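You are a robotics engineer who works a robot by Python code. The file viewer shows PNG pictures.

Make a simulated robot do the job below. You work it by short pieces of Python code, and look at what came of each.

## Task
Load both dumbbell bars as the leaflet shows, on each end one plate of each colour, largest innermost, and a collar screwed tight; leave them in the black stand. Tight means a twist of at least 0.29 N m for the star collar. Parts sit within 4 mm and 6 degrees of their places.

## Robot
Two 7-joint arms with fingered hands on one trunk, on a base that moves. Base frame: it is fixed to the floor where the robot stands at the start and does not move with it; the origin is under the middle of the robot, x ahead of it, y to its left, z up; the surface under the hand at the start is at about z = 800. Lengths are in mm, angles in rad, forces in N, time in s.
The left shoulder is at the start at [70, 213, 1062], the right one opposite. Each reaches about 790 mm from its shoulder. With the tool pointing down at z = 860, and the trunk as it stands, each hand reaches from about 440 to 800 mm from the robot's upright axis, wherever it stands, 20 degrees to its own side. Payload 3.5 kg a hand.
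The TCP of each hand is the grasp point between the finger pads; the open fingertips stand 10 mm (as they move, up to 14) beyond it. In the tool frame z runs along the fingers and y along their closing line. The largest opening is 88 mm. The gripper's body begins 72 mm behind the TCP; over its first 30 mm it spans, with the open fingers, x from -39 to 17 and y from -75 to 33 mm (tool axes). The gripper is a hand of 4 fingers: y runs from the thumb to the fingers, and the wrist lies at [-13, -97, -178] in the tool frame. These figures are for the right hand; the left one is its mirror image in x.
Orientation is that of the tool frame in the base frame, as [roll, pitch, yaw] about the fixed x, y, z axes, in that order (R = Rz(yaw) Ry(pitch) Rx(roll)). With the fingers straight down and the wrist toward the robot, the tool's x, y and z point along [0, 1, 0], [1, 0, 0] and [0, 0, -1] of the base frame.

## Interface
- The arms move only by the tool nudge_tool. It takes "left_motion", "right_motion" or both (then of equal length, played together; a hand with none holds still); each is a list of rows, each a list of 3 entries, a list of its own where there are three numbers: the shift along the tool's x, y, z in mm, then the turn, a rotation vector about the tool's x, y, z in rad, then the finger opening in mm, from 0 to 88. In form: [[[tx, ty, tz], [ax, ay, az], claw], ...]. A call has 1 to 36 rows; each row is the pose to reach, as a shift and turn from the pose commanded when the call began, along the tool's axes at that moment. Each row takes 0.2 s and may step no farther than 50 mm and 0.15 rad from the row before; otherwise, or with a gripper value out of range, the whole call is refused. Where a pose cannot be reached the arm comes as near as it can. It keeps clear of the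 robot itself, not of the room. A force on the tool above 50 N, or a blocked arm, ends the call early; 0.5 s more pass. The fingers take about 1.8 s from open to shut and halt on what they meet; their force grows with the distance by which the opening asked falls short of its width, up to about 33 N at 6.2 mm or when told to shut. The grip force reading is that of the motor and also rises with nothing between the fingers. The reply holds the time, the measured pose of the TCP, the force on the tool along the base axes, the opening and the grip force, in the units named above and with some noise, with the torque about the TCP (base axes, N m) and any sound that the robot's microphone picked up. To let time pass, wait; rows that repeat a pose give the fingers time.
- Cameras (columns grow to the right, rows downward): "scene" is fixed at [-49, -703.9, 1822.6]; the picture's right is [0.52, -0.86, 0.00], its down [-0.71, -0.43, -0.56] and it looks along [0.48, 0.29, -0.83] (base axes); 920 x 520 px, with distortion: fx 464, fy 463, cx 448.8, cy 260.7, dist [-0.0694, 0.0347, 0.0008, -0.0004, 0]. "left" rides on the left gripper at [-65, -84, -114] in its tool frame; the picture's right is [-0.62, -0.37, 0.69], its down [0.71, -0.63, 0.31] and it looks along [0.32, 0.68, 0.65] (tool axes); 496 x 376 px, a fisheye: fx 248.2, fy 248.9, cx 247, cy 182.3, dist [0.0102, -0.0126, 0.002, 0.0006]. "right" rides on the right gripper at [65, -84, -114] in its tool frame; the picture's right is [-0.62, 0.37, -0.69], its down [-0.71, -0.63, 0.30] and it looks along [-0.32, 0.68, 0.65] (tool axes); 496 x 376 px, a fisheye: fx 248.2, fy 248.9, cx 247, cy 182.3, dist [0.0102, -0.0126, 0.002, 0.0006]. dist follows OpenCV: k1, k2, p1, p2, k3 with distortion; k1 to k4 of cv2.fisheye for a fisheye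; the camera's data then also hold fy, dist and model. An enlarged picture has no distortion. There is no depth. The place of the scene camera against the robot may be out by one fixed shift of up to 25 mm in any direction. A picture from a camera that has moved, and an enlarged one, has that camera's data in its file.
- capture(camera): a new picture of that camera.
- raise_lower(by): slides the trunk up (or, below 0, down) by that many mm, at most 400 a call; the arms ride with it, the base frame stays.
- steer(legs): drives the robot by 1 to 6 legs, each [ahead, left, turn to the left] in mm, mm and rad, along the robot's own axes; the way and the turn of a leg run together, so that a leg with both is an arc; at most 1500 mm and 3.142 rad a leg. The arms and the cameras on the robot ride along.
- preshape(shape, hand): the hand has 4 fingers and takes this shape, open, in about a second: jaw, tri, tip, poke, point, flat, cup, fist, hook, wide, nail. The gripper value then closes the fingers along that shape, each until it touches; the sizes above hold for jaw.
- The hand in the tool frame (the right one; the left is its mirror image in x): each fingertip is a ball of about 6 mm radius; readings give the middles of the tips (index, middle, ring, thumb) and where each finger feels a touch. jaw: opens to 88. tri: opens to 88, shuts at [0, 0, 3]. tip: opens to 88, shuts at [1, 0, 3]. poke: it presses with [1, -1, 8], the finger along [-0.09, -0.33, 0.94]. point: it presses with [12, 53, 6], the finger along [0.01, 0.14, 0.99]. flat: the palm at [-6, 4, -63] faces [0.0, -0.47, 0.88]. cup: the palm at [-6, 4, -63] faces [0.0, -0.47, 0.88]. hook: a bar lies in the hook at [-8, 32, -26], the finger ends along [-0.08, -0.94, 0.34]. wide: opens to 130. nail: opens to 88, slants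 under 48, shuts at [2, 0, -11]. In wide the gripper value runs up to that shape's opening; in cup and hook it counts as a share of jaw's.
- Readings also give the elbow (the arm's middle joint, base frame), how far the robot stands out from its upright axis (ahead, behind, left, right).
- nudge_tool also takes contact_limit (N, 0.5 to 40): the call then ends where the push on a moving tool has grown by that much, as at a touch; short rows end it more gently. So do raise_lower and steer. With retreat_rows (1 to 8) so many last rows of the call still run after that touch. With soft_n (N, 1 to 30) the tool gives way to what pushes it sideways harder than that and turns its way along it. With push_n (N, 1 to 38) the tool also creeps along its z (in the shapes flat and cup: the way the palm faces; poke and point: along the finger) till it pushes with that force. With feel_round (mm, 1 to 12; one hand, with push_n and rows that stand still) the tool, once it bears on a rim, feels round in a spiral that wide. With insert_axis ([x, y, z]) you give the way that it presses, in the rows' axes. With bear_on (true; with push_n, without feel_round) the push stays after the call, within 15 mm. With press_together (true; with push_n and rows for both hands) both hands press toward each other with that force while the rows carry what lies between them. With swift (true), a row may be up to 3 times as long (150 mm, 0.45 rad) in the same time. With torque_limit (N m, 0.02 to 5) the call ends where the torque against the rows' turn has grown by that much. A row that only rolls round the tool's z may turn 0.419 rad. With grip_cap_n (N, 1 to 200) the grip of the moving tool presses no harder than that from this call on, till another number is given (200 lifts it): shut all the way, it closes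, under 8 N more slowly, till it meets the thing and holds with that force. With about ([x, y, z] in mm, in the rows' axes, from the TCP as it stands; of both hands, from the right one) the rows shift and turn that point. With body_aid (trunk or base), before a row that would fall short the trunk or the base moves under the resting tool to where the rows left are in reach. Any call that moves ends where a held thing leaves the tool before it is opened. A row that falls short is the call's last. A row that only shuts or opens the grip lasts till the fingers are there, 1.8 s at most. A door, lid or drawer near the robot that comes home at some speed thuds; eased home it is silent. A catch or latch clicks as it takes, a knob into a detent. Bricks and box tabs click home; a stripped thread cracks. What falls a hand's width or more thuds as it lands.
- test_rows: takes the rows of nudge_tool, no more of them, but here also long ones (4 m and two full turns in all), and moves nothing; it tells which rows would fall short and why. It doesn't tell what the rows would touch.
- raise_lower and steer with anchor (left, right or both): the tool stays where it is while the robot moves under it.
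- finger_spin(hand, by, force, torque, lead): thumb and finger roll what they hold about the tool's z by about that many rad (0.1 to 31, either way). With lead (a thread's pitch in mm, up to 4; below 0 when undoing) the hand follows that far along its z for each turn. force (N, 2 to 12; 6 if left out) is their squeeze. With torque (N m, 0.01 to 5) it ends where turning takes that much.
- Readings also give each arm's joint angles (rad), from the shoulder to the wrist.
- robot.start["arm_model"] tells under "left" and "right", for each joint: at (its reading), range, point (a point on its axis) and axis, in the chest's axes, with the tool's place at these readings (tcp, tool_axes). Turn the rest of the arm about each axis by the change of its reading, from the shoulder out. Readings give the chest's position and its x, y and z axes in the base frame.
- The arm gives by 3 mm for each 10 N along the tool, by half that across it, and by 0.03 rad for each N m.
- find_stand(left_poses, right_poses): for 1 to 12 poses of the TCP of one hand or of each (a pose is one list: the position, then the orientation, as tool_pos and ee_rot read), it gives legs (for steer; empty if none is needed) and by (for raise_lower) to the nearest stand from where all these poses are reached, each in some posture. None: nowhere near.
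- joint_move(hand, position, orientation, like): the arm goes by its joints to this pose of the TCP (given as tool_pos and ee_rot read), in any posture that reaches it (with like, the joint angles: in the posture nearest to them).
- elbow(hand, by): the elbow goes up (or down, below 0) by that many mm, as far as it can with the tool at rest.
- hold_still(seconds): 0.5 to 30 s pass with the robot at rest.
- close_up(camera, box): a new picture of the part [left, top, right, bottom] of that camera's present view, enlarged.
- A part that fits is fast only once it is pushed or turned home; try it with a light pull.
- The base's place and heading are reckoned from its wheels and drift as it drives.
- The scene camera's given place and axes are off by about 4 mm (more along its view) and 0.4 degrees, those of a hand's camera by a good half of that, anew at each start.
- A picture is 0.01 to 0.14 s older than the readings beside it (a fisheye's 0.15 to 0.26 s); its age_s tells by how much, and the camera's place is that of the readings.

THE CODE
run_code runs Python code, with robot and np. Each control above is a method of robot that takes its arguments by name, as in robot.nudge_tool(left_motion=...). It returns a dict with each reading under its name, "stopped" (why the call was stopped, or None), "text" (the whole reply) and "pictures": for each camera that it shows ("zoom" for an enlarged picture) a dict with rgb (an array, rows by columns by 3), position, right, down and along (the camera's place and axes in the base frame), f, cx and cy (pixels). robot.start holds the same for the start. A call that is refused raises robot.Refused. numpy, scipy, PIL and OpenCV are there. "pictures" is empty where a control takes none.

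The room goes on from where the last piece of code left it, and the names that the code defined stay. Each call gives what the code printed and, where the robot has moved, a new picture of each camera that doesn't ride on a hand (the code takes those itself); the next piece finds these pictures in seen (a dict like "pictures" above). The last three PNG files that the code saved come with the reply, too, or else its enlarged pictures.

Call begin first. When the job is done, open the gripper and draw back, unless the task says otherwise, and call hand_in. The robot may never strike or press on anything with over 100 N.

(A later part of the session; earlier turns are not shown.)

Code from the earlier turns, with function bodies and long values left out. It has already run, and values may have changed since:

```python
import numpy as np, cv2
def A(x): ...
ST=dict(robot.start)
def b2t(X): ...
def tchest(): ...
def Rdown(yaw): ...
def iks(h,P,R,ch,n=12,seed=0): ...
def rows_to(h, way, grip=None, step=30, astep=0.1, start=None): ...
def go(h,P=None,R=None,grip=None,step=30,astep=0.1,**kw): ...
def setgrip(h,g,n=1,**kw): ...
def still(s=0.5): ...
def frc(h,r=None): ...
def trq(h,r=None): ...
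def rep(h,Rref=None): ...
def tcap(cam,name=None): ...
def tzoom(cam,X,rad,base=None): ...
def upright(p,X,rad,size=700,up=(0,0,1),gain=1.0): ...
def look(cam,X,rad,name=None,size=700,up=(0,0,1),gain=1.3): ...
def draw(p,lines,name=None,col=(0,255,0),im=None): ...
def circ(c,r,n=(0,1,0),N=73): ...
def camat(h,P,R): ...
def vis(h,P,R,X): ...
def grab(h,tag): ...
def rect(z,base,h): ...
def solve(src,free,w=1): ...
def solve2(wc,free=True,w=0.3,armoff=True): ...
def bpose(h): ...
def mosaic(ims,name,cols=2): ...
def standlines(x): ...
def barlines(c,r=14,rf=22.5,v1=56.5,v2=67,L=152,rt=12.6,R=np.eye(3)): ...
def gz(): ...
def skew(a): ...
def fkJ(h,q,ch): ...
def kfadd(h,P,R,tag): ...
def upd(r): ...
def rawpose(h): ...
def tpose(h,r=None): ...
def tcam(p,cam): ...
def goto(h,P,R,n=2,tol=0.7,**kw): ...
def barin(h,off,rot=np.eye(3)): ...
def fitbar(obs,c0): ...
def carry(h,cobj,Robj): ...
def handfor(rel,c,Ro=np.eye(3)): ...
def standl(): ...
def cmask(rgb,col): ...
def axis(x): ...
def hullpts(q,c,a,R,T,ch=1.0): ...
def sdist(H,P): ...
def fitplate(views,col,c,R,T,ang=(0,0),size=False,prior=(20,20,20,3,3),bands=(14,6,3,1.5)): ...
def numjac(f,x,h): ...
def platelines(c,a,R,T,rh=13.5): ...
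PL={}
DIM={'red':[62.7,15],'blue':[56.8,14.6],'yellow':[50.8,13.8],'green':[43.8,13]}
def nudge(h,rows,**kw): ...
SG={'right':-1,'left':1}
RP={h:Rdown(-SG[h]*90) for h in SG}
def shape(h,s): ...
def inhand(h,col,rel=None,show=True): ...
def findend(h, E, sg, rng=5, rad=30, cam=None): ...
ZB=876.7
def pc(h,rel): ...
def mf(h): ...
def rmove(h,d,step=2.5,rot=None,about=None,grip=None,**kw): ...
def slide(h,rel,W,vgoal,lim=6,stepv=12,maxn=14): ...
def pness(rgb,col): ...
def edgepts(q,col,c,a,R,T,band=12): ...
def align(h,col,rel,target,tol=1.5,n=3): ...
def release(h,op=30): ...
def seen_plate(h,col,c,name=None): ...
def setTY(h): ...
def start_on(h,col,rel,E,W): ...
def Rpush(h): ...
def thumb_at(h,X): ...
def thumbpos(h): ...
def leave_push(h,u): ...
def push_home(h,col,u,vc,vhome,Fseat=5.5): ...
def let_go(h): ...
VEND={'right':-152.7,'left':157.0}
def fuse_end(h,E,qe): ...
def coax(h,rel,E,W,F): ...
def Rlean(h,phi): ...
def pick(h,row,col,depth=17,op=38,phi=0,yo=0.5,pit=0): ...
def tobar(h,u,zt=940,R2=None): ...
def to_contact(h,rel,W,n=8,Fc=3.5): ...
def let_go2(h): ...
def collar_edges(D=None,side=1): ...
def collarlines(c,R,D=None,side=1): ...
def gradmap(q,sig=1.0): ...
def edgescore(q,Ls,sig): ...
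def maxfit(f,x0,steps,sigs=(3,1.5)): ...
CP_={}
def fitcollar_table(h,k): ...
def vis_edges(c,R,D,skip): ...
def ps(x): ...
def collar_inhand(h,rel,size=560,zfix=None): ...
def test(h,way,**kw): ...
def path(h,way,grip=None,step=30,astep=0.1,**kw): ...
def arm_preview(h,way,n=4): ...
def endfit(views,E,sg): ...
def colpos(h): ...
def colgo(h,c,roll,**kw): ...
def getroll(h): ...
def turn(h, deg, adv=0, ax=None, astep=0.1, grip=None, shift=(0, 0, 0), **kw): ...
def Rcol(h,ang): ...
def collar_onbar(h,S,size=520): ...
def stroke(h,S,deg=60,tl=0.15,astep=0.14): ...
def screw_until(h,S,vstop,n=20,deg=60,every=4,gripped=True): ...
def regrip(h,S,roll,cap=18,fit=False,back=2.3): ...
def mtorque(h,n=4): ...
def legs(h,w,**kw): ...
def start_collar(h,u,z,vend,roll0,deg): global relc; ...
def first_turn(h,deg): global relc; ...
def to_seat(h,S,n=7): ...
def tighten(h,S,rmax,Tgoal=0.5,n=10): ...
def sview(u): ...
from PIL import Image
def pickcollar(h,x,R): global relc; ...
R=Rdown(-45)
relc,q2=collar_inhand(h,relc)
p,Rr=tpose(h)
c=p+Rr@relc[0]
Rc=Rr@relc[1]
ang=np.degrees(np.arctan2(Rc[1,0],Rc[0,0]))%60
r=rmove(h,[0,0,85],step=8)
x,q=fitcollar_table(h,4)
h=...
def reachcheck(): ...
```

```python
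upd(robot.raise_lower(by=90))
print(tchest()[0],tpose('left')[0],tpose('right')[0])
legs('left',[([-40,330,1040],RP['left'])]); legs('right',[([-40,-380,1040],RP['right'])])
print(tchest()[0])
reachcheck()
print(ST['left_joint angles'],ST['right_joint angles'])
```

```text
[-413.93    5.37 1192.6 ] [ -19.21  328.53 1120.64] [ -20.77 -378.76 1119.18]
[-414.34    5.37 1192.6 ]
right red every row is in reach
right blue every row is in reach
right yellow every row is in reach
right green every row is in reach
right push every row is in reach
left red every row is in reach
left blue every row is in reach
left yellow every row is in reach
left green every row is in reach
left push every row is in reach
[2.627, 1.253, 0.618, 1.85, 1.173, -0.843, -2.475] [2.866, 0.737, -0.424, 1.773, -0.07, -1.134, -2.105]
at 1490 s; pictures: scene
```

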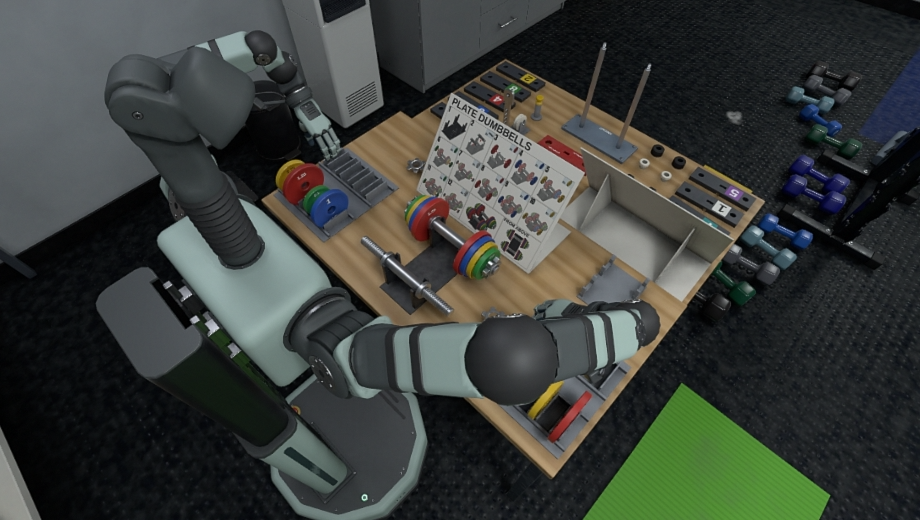

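```python
EE={}; ims=[]
for h in ('right','left'):
    sg=SG[h]
    legs(h,[([-80,sg*250,1020],RP[h])],grip=38); goto(h,A([-80,sg*250,942]),RP[h],n=1,grip=38); still()
    E,qe=findend(h,[-80,VEND[h],ZB],sg); E=fuse_end(h,E,qe); EE[h]=E; print(h,E); ims.append(qe['ov'])
    go(h,A([-80,sg*270,1020]),RP[h])
mosaic(ims,'a.png',2); print(VEND)
```

```text
end [ -79.85 -152.85  876.7 ] score 6.6
right [ -79.82 -152.77  876.7 ]
 end [-83.65 157.8  876.7 ] score 5.7
left [-83.51 157.4  876.7 ]
{'right': -152.7, 'left': 157.0}
at 1499 s; pictures: scene, a.png
```

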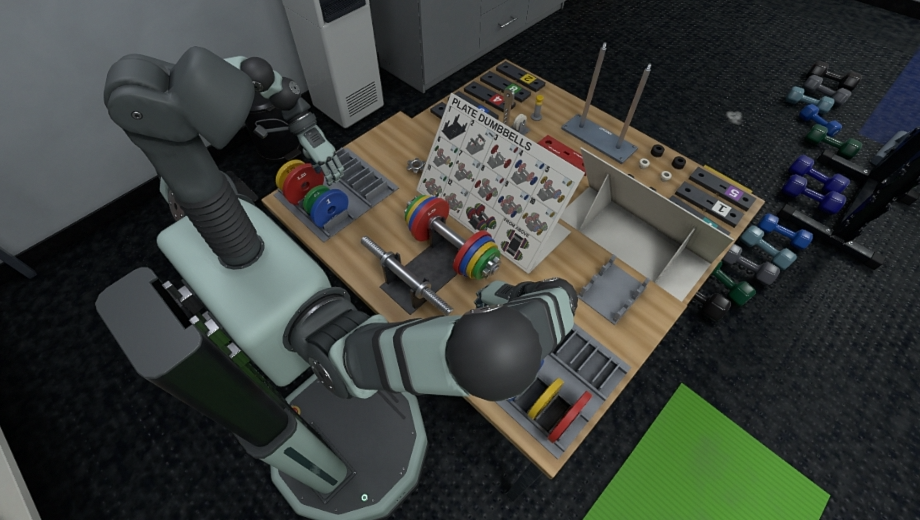

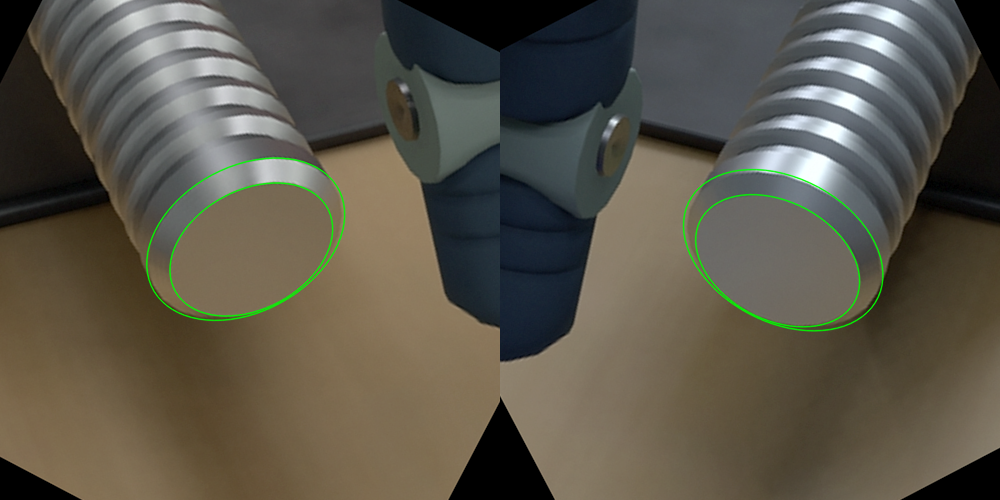

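```python
h='right'; col='red'; E=EE[h]; u=E[0]
W,rel=pick(h,'near',col,17,op=38,phi=0)
tobar(h,u,940); setTY(h); rel,qa=inhand(h,col,rel)
print(W,pc(h,rel),mf(h)); mosaic([qa['ov']],'a.png',1)
```

```text
rack [ -78.91 -490.22  870.5    -0.25   -0.25] 205 0.1
 grip [0.02 0.92 0.37] 13.0 [[3.4, 7.4, 2.9], [-10.7, 6.6, 3.7], [-22.9, 7.0, 0.2], [0.3, -9.4, 2.1]]
 lifted [  0.3   -0.05 -12.64]
 plate [ -81.94 -252.96  887.53   -7.44    0.18] in tool [ 0.12 -1.83 50.07] n 257 med 0.05 ty 2.08
12.639999999999999 [ -81.74 -253.15  887.69] [ -0.18  -0.32 -12.17]
at 1517 s; pictures: scene, a.png
```

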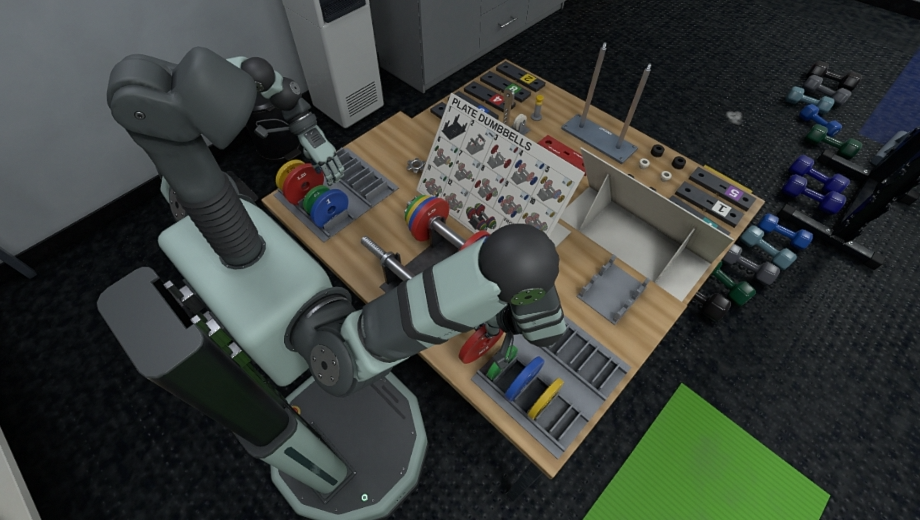

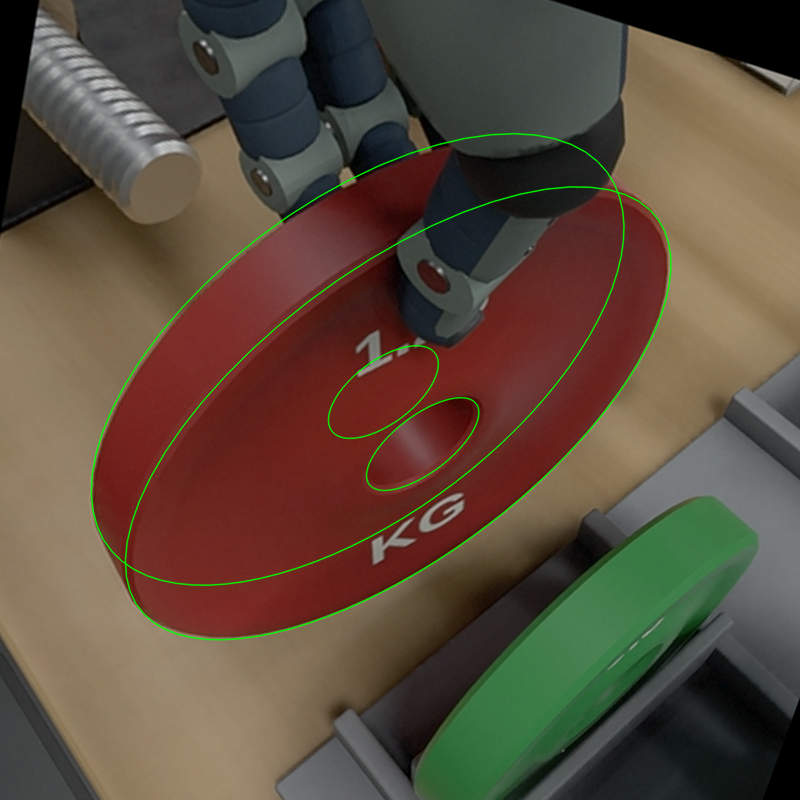

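```python
rel,qa,F=start_on(h,col,rel,E,W)
F=coax(h,rel,E,W,F)
c,F=slide(h,rel,W,-75.5)
print(c,F)
mosaic([qa['ov']]+[q_['rgb'] for q_ in sview(-80)],'a.png',3)
```

```text
plate [ -81.67 -163.46  879.41    0.83   -0.58] in tool [ 1.   -2.29 49.82] n 262 med 0.10 ty 2.23
 plate [ -80.36 -164.22  878.72   -0.11   -0.2 ] in tool [ 1.23 -2.34 49.95] n 261 med 0.08 ty 2.19
 started [ -79.53 -151.03  878.13] [ -0.05  -0.47 -11.88] [ 0.01  0.02 -0.01]
   [ -80.2  -139.22  877.99] [ -0.71   0.5  -10.88] [ 0.05  0.03 -0.02]
   [ -80.33 -126.98  879.77] [ -0.64  -0.06 -11.11] [ 0.03  0.05 -0.04]
   [ -81.04 -115.18  879.65] [-0.3  -1.07 -7.91] [0. 0. 0.]
   [ -80.67 -103.09  880.08] [ -0.57   0.45 -11.58] [-0.02  0.04  0.  ]
   [-80.17 -91.01 880.58] [ -0.69  -0.39 -11.66] [0.   0.03 0.  ]
   [-80.74 -79.69 880.19] [ -0.86  -0.04 -11.44] [-0.03  0.04 -0.01]
   [-81.01 -75.85 880.35] [ -0.76  -1.22 -11.04] [-0.01  0.02  0.  ]
[-81.01 -75.85 880.35] [ -0.76  -1.22 -11.04]
Traceback (most recent call last):
  File "code119", line 5, in <module>
    mosaic([qa['ov']]+[q_['rgb'] for q_ in sview(-80)],'a.png',3)
    ~~~~~~^^^^^^^^^^^^^^^^^^^^^^^^^^^^^^^^^^^^^^^^^^^^^^^^^^^^^^^
ValueError: all the input array dimensions except for the concatenation axis must match exactly, but along dimension 0, the array at index 0 has size 800 and the array at index 1 has size 480
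at 1537 s; pictures: scene, 2007_zoom.png, 2026_zoom.png, 2028_zoom.png
```

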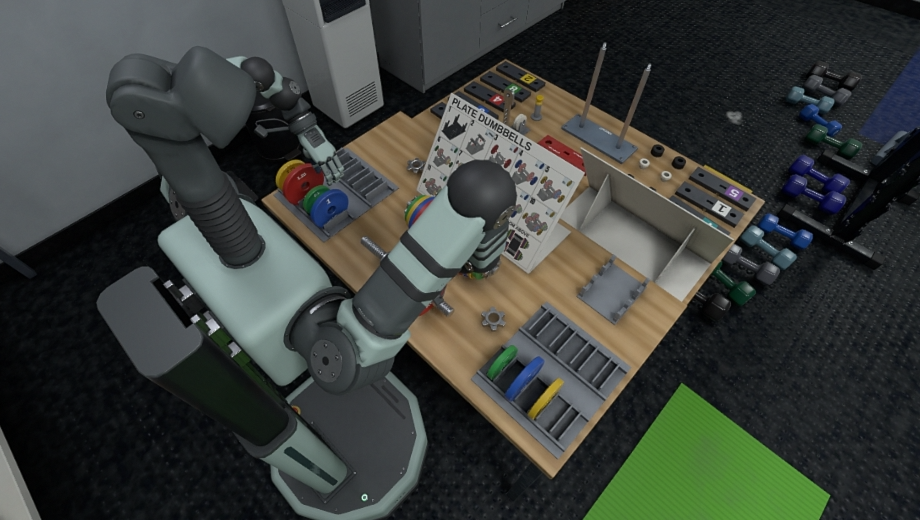

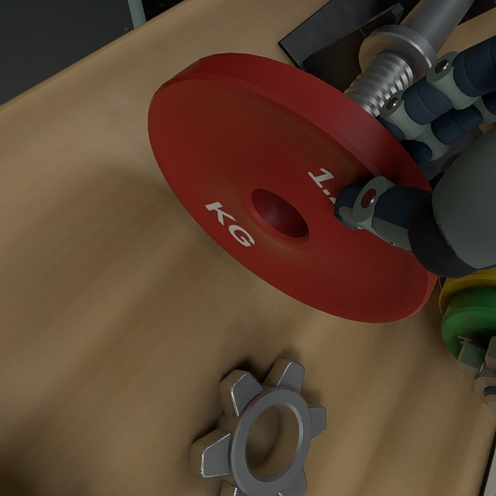

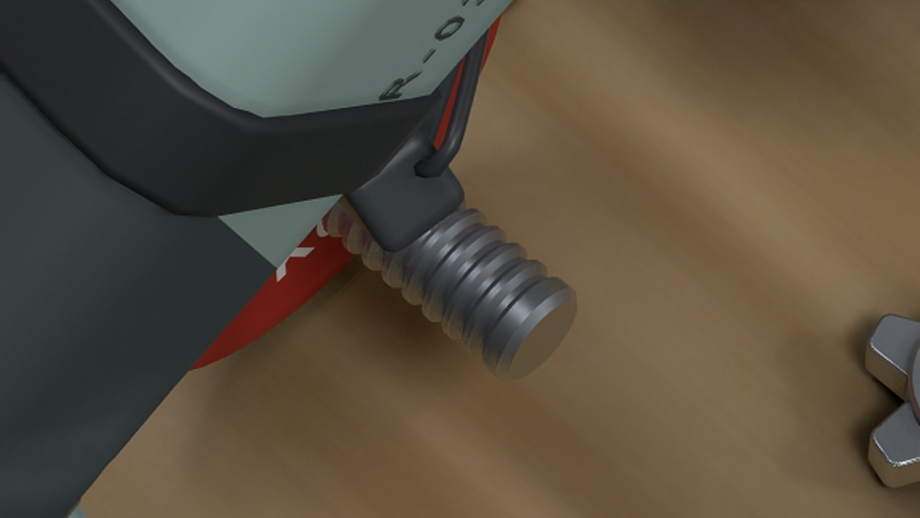

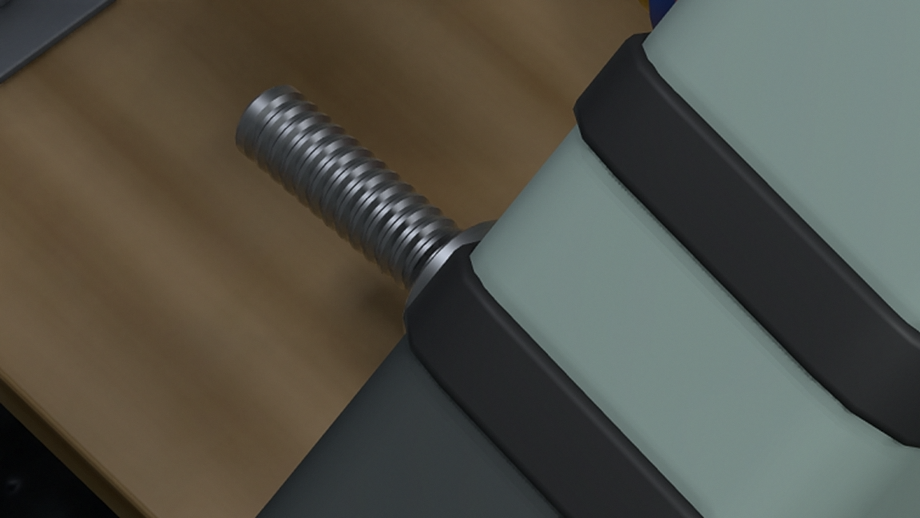

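```python
_mos=mosaic
def mos(ims,name,cols,size=500):
    import cv2
    _mos([cv2.resize(np.asarray(i),(size,size),interpolation=cv2.INTER_AREA) for i in ims],name,cols)
F=mf(h)
for i in range(2):
    if F[1]*SG[h]>1.8: break
    rmove(h,[0,1.2,0],step=1.2,contact_limit=4); F=mf(h); print(pc(h,rel),F)
release(h)
go(h,A([u,-195,985]),RP[h],grip=38); still()
x,q=seen_plate(h,col,[u,-76,ZB-0.5])
E2,qe=findend(h,EE[h],-1)
mos([q['ov'],qe['ov']],'a.png',2)
```

```text
[-81.72 -74.94 880.42] [  0.67  -2.45 -10.59]
 on bar red [-81.15 -75.88 876.21   0.15  -1.2 ] 237 0.2
 end [ -79.17 -153.27  876.7 ] score 4.8
at 1544 s; pictures: scene, a.png
```

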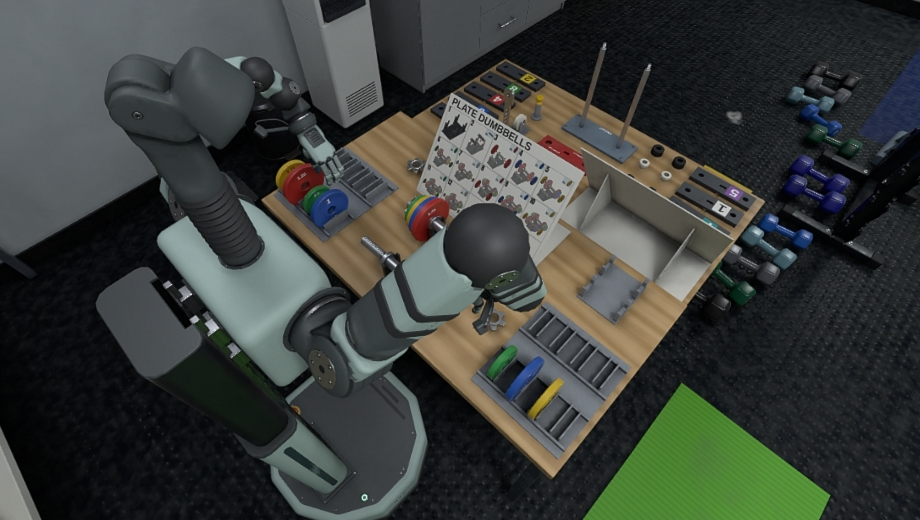

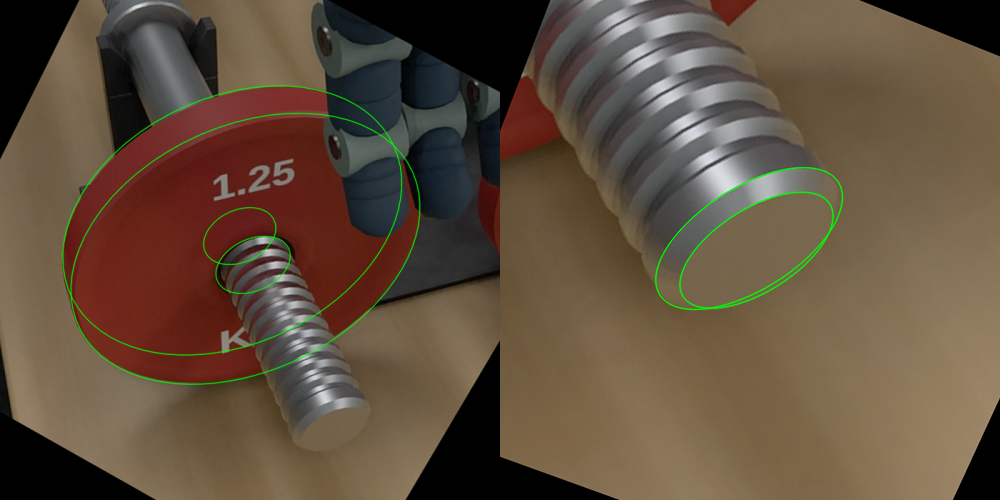

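```python
legs('right',[([-60,-330,1030],RP['right'])])
h='left'; col='red'; E=EE[h]; u=E[0]
W,rel=pick(h,'near',col,17,op=38,phi=0)
tobar(h,u,940); setTY(h); rel,qa=inhand(h,col,rel)
print(W,pc(h,rel),mf(h)); mos([qa['ov']],'a.png',1,600)
```

```text
rack [-74.8  433.17 870.4   -0.02   0.19] 179 0.15
 grip [ 0.82 -0.33  0.93] 7.1 [[-5.0, 7.3, 3.0], [8.6, 6.1, 3.2], [23.3, 6.4, -0.2], [-1.0, -8.9, 2.5]]
 lifted [ -0.01   0.16 -12.14]
 plate [-83.8  253.84 891.01   2.51   0.77] in tool [ 0.72 -4.07 48.85] n 235 med 0.08 ty -3.47
12.139999999999999 [-84.05 253.86 890.65] [  0.34  -0.32 -12.55]
at 1561 s; pictures: scene, a.png
```

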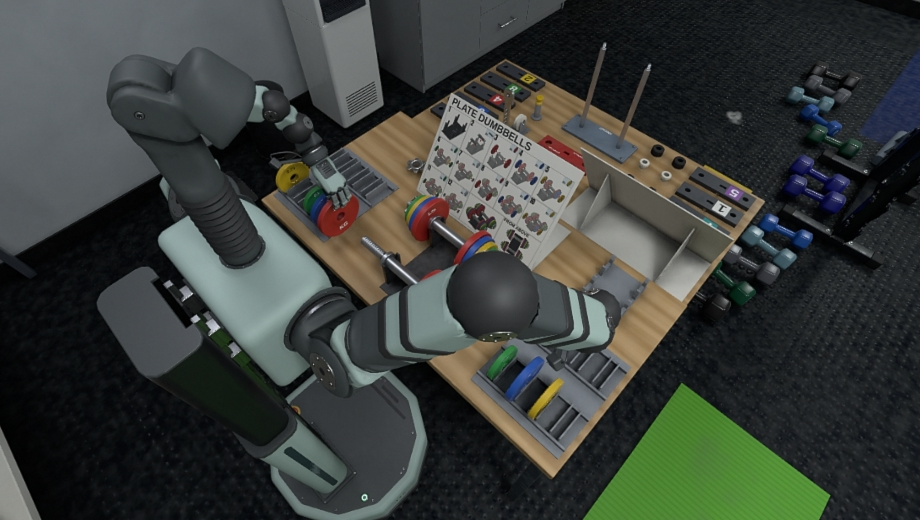

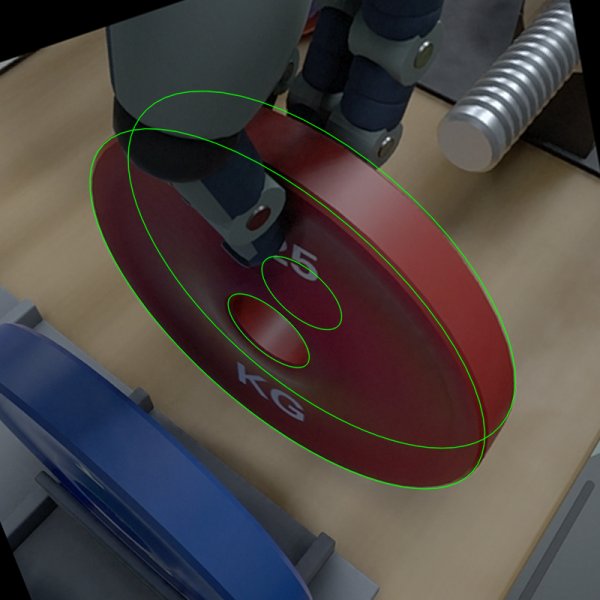

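```python
rel,qa,F=start_on(h,col,rel,E,W)
F=coax(h,rel,E,W,F)
c,F=slide(h,rel,W,78.5)
print(c,F)
mos([qa['ov']]+[q_['rgb'] for q_ in sview(-80)],'a.png',3,420)
```

```text
plate [-84.06 168.35 876.27   1.81  -0.04] in tool [ 0.76 -4.03 49.  ] n 219 med 0.08 ty -3.49
 plate [-83.85 169.1  876.27   0.03   0.34] in tool [ 0.69 -4.1  49.51] n 221 med 0.07 ty -3.52
 plate [-84.85 168.13 878.18  -0.1    0.14] in tool [ 0.52 -4.22 48.93] n 224 med 0.08 ty -3.50
 started [-83.18 157.26 877.47] [ -0.91   2.46 -13.59] [0.11 0.03 0.  ]
  coax [-82.53 151.59 877.2 ] [  0.09  -0.07 -12.31]
   [-83.39 139.21 876.82] [  0.08  -0.03 -12.36] [-0.05  0.07  0.01]
   [-84.43 126.58 876.41] [  0.92  -0.04 -12.92] [0.01 0.02 0.03]
   [-82.96 113.26 876.19] [  0.06   0.08 -12.02] [ 0.   -0.01 -0.04]
   [-82.02 104.01 875.8 ] [  0.35   0.25 -10.56] [-0.01 -0.02  0.01]
   [-82.69  90.52 876.39] [  0.07  -0.27 -12.04] [-0.05 -0.    0.01]
   [-81.66  78.7  876.06] [  0.28  -0.18 -12.25] [-0.04  0.05  0.01]
[-81.66  78.7  876.06] [  0.28  -0.18 -12.25]
at 1584 s; pictures: scene, a.png
```

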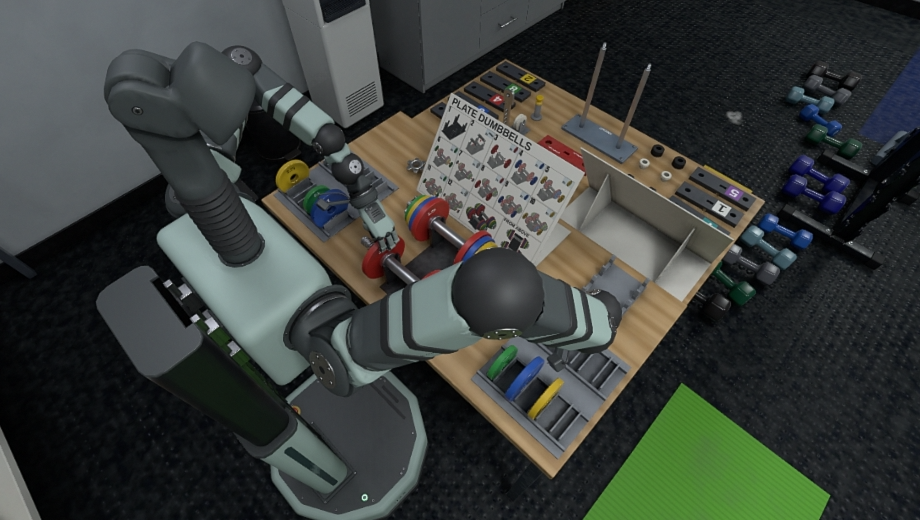

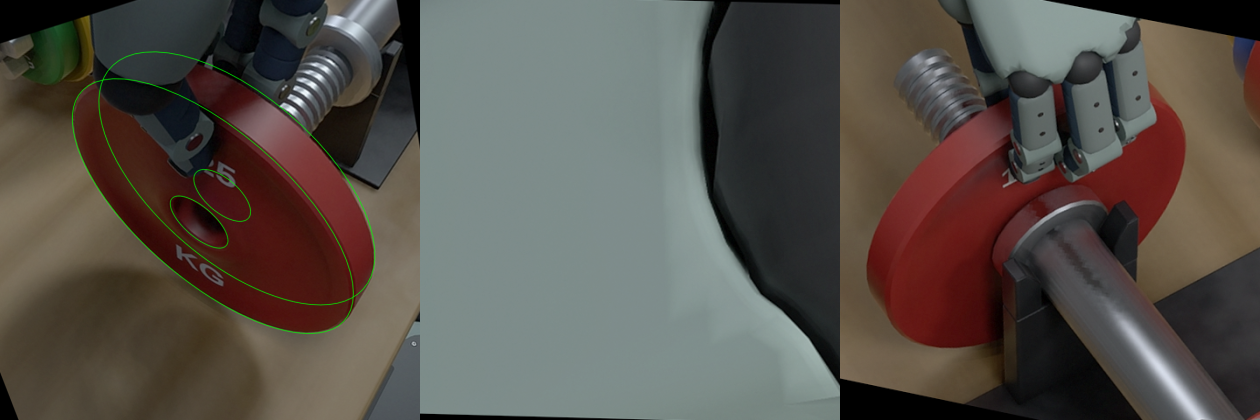

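```python
F=mf(h)
for i in range(4):
    if F[1]*SG[h]>1.8: break
    rmove(h,[0,-1.2,0],step=1.2,contact_limit=4); F=mf(h); print(pc(h,rel),F)
release(h)
go(h,A([u,195,985]),RP[h],grip=38); still()
x,q=seen_plate(h,col,[u+1,79,ZB-0.5])
goto(h,A([-80,250,942]),RP[h],n=1,grip=38); still()
E2,qe=findend(h,EE[h],1); print(fuse_end(h,E2,qe))
go(h,A([-80,270,1020]),RP[h])
mos([q['ov'],qe['ov']],'a.png',2)
```

```text
[-81.84  77.26 876.12] [ -0.35   0.13 -11.95]
[-81.73  76.77 875.98] [  0.16   1.81 -10.83]
 on bar red [-80.11  78.04 876.2    1.28   0.63] 185 0.16
 end [-83.21 157.1  876.7 ] score 6.5
[-83.19 157.05 876.7 ]
at 1595 s; pictures: scene, a.png
```

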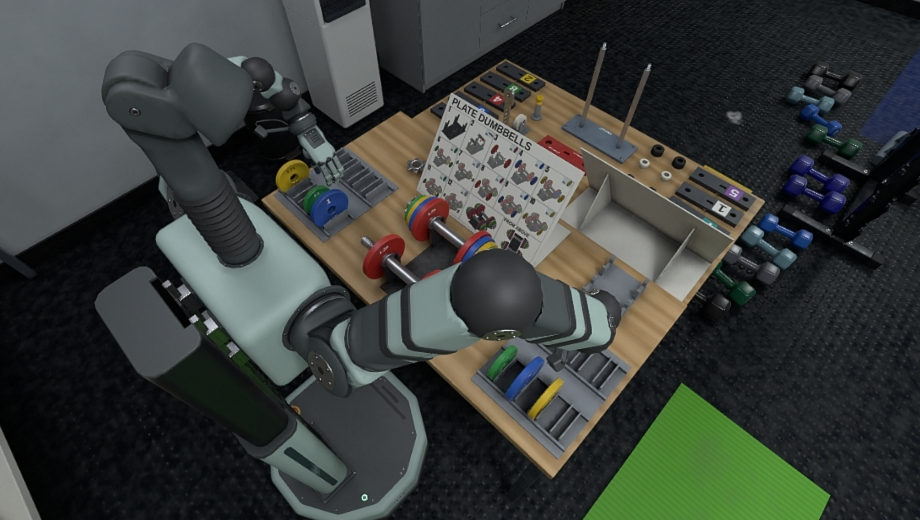

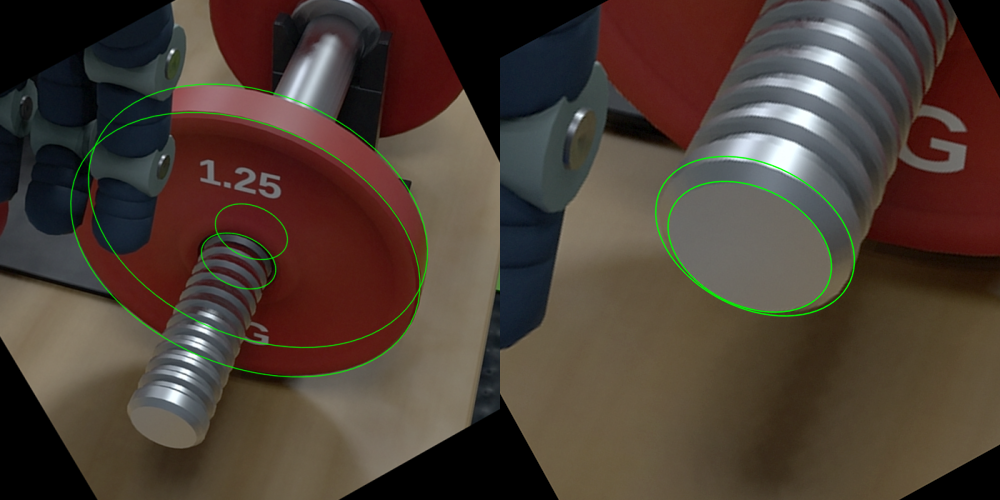

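```python
EE['left']=A([-83.0,157.1,ZB])
h='right'; col='blue'; E=EE[h]; u=E[0]
W,rel=pick(h,'near',col,17,op=38,phi=0)
tobar(h,u,940); setTY(h); rel,qa=inhand(h,col,rel); q0=qa
print(W,pc(h,rel),mf(h))
assert abs(rel[0][2]-44)<8
rel,qa,F=start_on(h,col,rel,E,W)
F=coax(h,rel,E,W,F)
c,F=slide(h,rel,W,-121)
q=look(h,c,85)
mos([q0['ov'],qa['ov'],q['rgb']],'a.png',3,420)
```

```text
rack [ -77.97 -371.73  864.29   -0.44   -0.59] 176 0.18
 grip [0.5  0.8  0.27] 11.2 [[6.9, 7.8, 2.9], [-8.6, 7.0, 2.0], [-22.7, 7.2, -0.4], [1.4, -8.1, 1.9]]
 lifted [ 0.01 -0.12 -9.83]
 plate [ -76.8  -250.02  897.96   -5.36   -0.68] in tool [-0.1  -1.35 41.38] n 219 med 0.06 ty 0.87
9.829999999999998 [ -76.95 -249.99  897.84] [-0.51  0.   -9.75]
 plate [ -79.84 -164.01  877.74    6.74   -0.14] in tool [-0.85 -1.95 42.17] n 208 med 0.10 ty 1.43
 plate [ -80.08 -164.29  878.45   -3.24    0.21] in tool [-1.1  -2.07 41.49] n 214 med 0.06 ty 1.74
 plate [ -82.87 -163.62  879.13   -5.25    0.32] in tool [-0.   -1.9  41.53] n 214 med 0.06 ty 1.65
 started [ -79.28 -150.18  879.18] [-0.06 -0.16 -9.89] [ 0.01  0.01 -0.02]
   [ -79.36 -137.86  879.05] [ 0.71 -1.11 -8.37] [-0.02 -0.    0.01]
   [ -79.7  -125.08  878.89] [-0.28 -0.07 -9.13] [0.02 0.05 0.04]
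   [ -79.11 -121.84  880.14] [ -0.58   0.86 -10.22] [ 0.04  0.05 -0.01]
at 1627 s; pictures: scene, a.png
```

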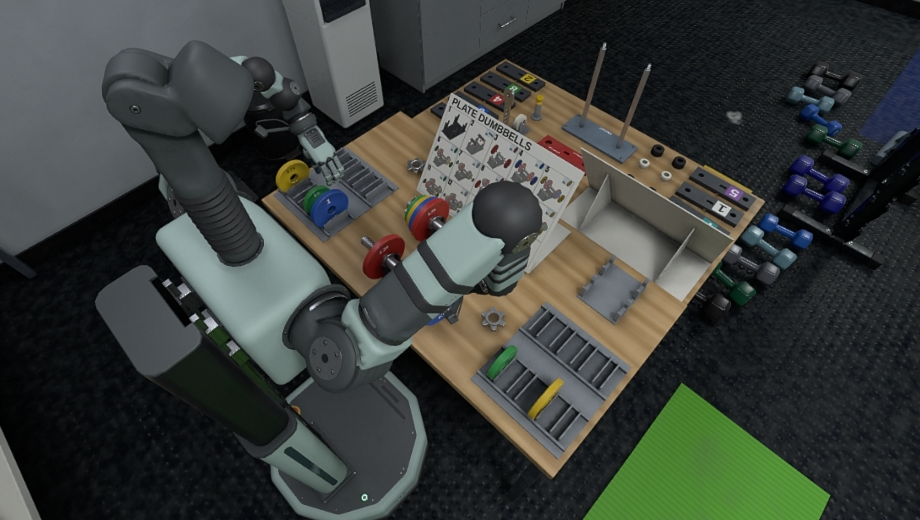

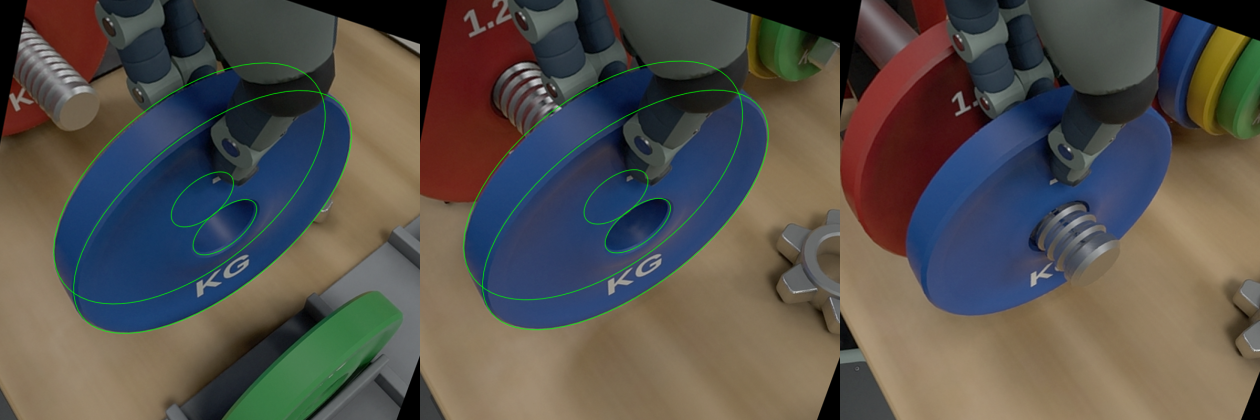

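```python
def finish(h,col,u,vrel,vhome,vseen,lg=let_go):
    sg=SG[h]; lg(h)
    go(h,A([u,sg*195,985]),RP[h],grip=88); still()
    x,q=seen_plate(h,col,[u,vrel,ZB-0.5])
    assert abs(x[1]-vrel)<6 and abs(x[0]-u)<5,'plate not where expected'
    push_home(h,col,u,x[1]+sg*1,vhome)
    x,q2=seen_plate(h,col,[u,vseen,ZB-0.5])
    return [q['ov'],q2['ov']]
ims=finish(h,col,-80,-121.5,-91,-93)
mos(ims,'a.png',2)
```

```text
opened [-0.29 -3.    0.66] [None, [-11.1, 40.1, -17.5], None, None]
 on bar blue [ -81.72 -121.76  876.21   -3.41   -1.  ] 220 0.21
  push [ -78.62 -122.81  897.37] [ 0.14 -2.71 -1.43]
  push [ -79.6  -107.17  897.92] [ 0.14 -2.48 -1.04]
  push [ -81.75 -105.06  897.32] [ 0.4  -2.82  0.76]
  push [ -79.58 -103.26  897.77] [-0.04 -4.39 -1.24]
  push [ -79.04 -103.67  898.82] [-0.69 -9.1   0.41]
 on bar blue [-81.41 -91.3  876.21  -0.07  -1.98] 196 0.15
at 1651 s; pictures: scene, a.png
```

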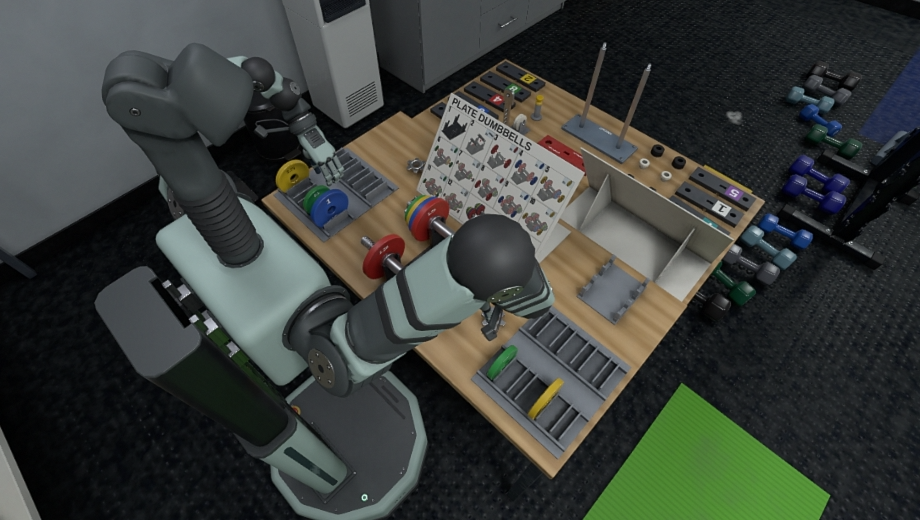

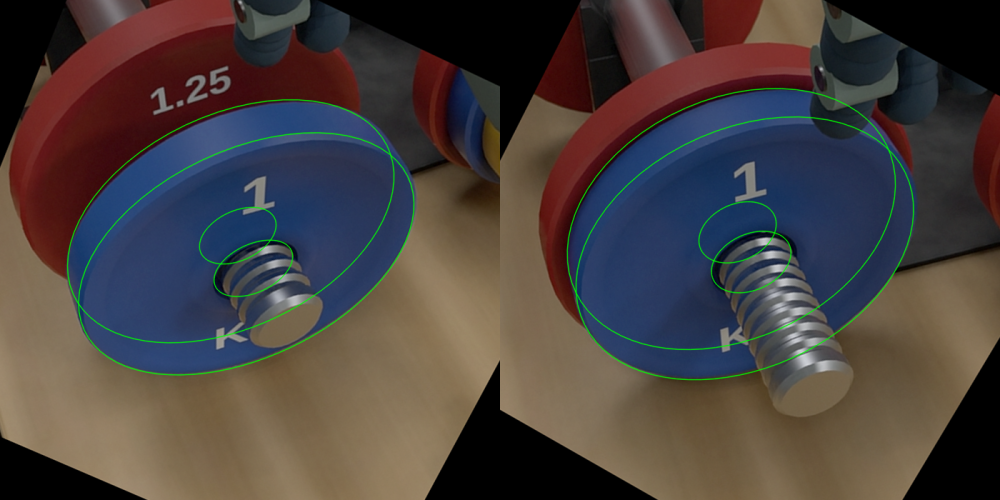

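```python
def load_start(h,col,depth,phi,vgoal,R2=None,pit=0,zt=940):
    global W,rel
    sg=SG[h]; E=EE[h]; u=E[0]
    W,rel=pick(h,'near',col,depth,op=38,phi=phi,pit=pit)
    tobar(h,u,zt,R2); setTY(h); rel,q0=inhand(h,col,rel)
    print(W,pc(h,rel),mf(h))
    assert abs(np.linalg.norm(rel[0])-(DIM[col][0]-depth))<9
    rel,qa,F=start_on(h,col,rel,E,W)
    F=coax(h,rel,E,W,F)
    if vgoal is not None: c,F=slide(h,rel,W,vgoal)
    q=look(h,pc(h,rel),85)
    mos([q0['ov'],qa['ov'],q['rgb']],'a.png',3,420)
legs('right',[([-70,-260,1030],RP['right']),([-60,-350,1030],RP['right'])],grip=38)
load_start('left','blue',17,0,125.5)
```

```text
rack [-74.77 311.66 864.36   0.91  -2.28] 137 0.23
 grip [ 1.84 -1.06  1.02] 7.5 [[-4.2, 8.9, 4.7], [7.5, 7.7, 3.0], [23.6, 6.9, -0.2], [-1.0, -7.2, 2.0]]
 lifted [-0.1   0.25 -9.98]
 plate [-85.91 249.95 897.92   4.74   0.5 ] in tool [-0.24 -2.24 41.98] n 216 med 0.06 ty -1.85
9.979999999999999 [-86.15 249.94 898.03] [ 0.12 -0.01 -9.73]
 plate [-82.03 166.96 877.73  -0.64   0.23] in tool [ 0.06 -2.39 42.16] n 178 med 0.05 ty -1.72
 plate [-83.5  169.68 877.59   0.1    0.15] in tool [ 0.21 -2.5  41.9 ] n 174 med 0.05 ty -1.92
 started [-82.46 155.81 878.01] [ -0.13  -0.06 -10.72] [0.   0.03 0.02]
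   [-83.3  144.74 877.42] [ -0.26   0.21 -10.62] [0.03 0.02 0.03]
   [-84.07 131.12 877.53] [  0.54   0.15 -10.21] [ 0.   -0.01  0.  ]
   [-83.82 125.7  876.85] [  0.13  -0.16 -10.34] [0. 0. 0.]
at 1680 s; pictures: scene, a.png
```

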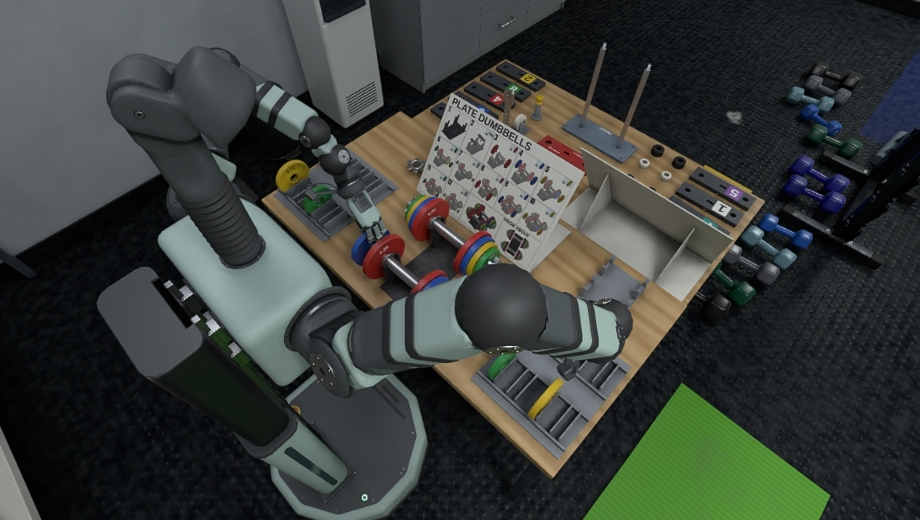

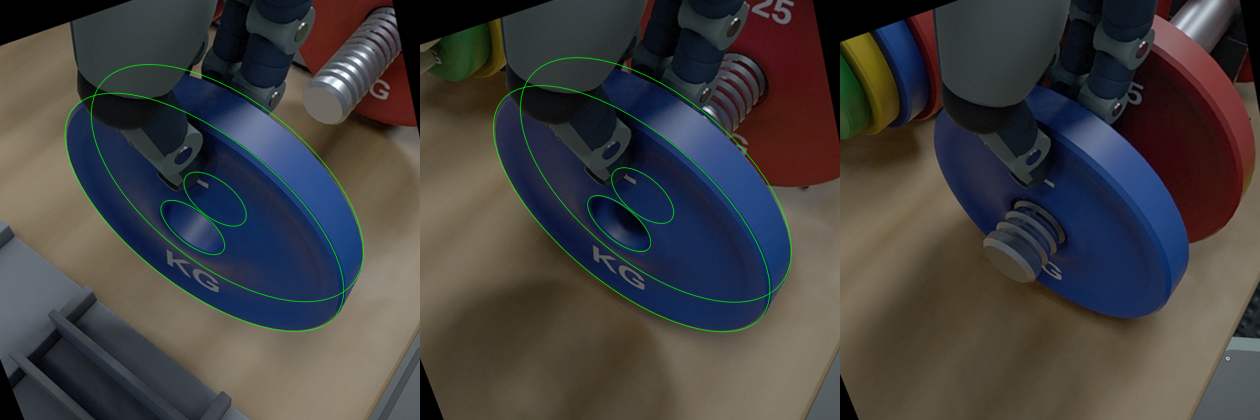

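```python
ims=finish('left','blue',-81.5,125.5,91.5,94.5)
mos(ims,'a.png',2)
```

```text
opened [0.33 2.59 0.75] [[-5.8, 8.8, 3.3], [10.9, 42.1, -17.9], None, None]
 on bar blue [-82.71 125.47 876.21   0.16   1.05] 207 0.18
  push [-82.01 126.38 899.27] [ 0.26  2.65 -0.49]
  push [-83.12 103.12 899.03] [ 0.2   2.32 -1.02]
  push [-82.51 102.72 897.59] [-0.42  3.88  1.86]
  push [-79.14 104.03 897.6 ] [-0.83  6.2   1.83]
 on bar blue [-83.54  92.6  876.21   1.39   1.4 ] 230 0.21
at 1704 s; pictures: scene, a.png
```

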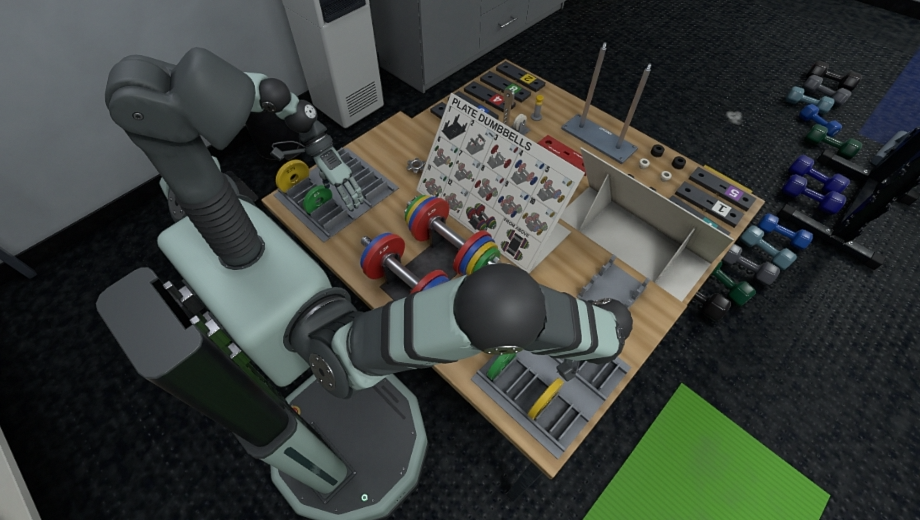

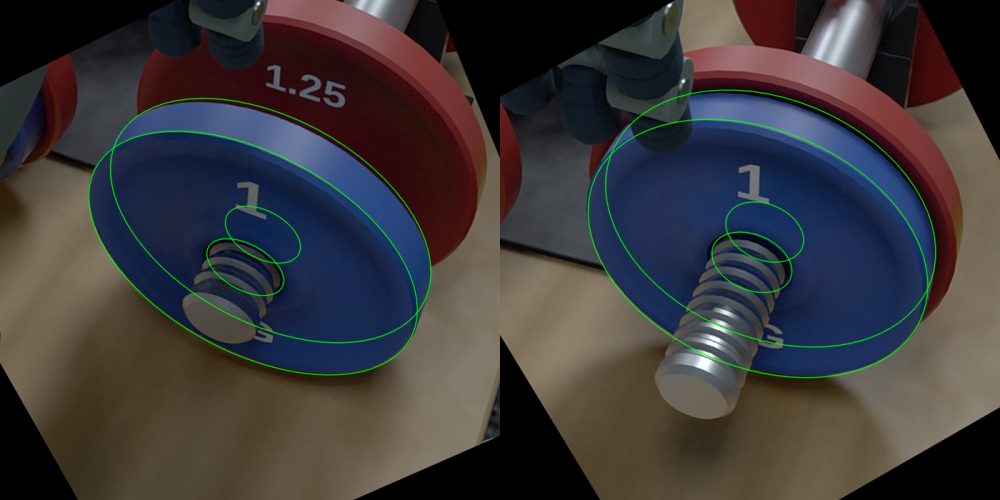

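```python
legs('left',[([-70,260,1030],RP['left']),([-60,330,1030],RP['left'])],grip=38)
load_start('right','yellow',13,14,-137.5)
```

```text
rack [ -78.44 -429.83  858.39   -0.85   -0.33] 159 0.15
 grip [ 0.57  0.83 -0.36] 8.2 [[4.8, 7.1, 2.7], [-8.5, 7.4, 3.3], [-22.8, 7.5, -1.5], [0.5, -9.0, 2.8]]
 lifted [-0.16 -0.05 -7.27]
 plate [ -80.68 -250.54  904.5    -5.68    4.96] in tool [ 1.11 -6.98 35.26] n 236 med 0.09 ty 1.81
7.269999999999999 [ -80.68 -250.41  904.37] [ 0.14  0.09 -6.98]
 plate [ -79.4  -161.1   879.14    1.5     2.16] in tool [ 0.31 -6.22 35.45] n 237 med 0.07 ty 2.11
 plate [ -79.25 -163.04  878.5    -0.38    0.35] in tool [ 0.28 -6.02 35.53] n 232 med 0.07 ty 2.04
 started [ -79.4  -151.09  879.31] [-0.34 -0.03 -7.61] [0.03 0.06 0.  ]
   [ -79.89 -139.8   877.95] [-0.18  0.47 -6.7 ] [-0.03  0.    0.03]
   [ -80.58 -137.26  877.74] [ 0.95 -0.52 -5.36] [-0.01 -0.   -0.02]
at 1734 s; pictures: scene, a.png
```

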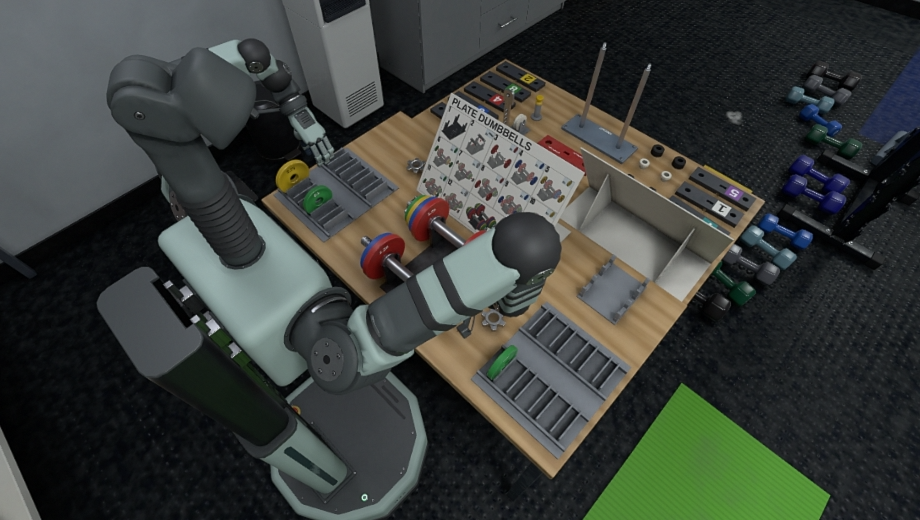

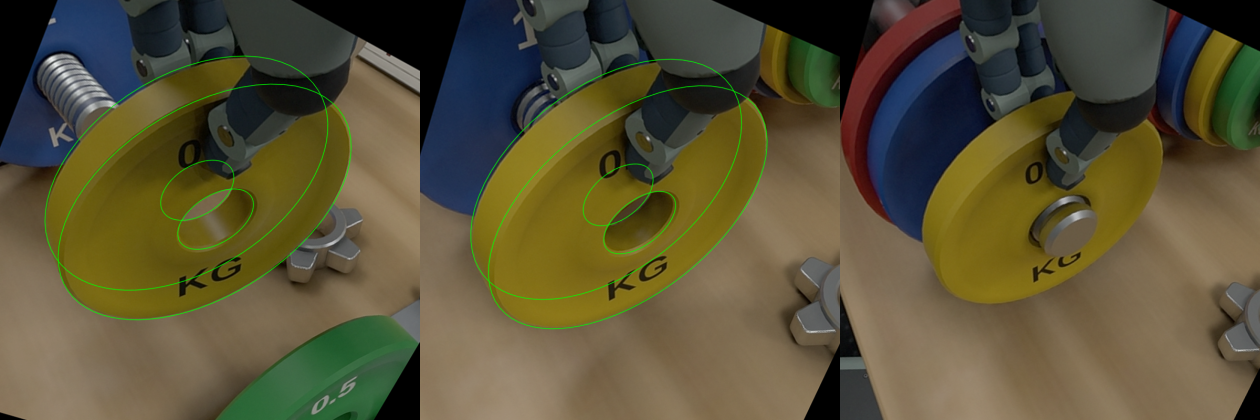

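```python
ims=finish('right','yellow',-80,-137.5,-105,-106,lg=let_go2)
mos(ims,'a.png',2)
```

```text
opened [-0.2  -1.    0.21] [None, [-8.1, 37.6, -14.0], None, None]
   [-0.08 -0.03  0.01] [None, None, None, [0.3, -9.2, 3.4]]
   [ 0.01 -0.29 -0.14] [None, None, None, [0.3, -9.2, 3.4]]
   [-0.38  0.25 -0.18] [None, None, None, [0.3, -9.2, 3.4]]
 on bar yellow [ -79.78 -136.28  876.21    0.26   -1.72] 260 0.2
  push [ -78.99 -138.59  897.53] [-0.07 -2.56 -0.41]
  push [ -80.54 -118.46  900.12] [ 0.32 -3.44  0.21]
  push [ -80.36 -118.17  898.63] [-0.58 -6.27  1.27]
 on bar yellow [ -79.79 -107.63  876.21   -0.23   -2.42] 208 0.18
at 1761 s; pictures: scene, a.png
```

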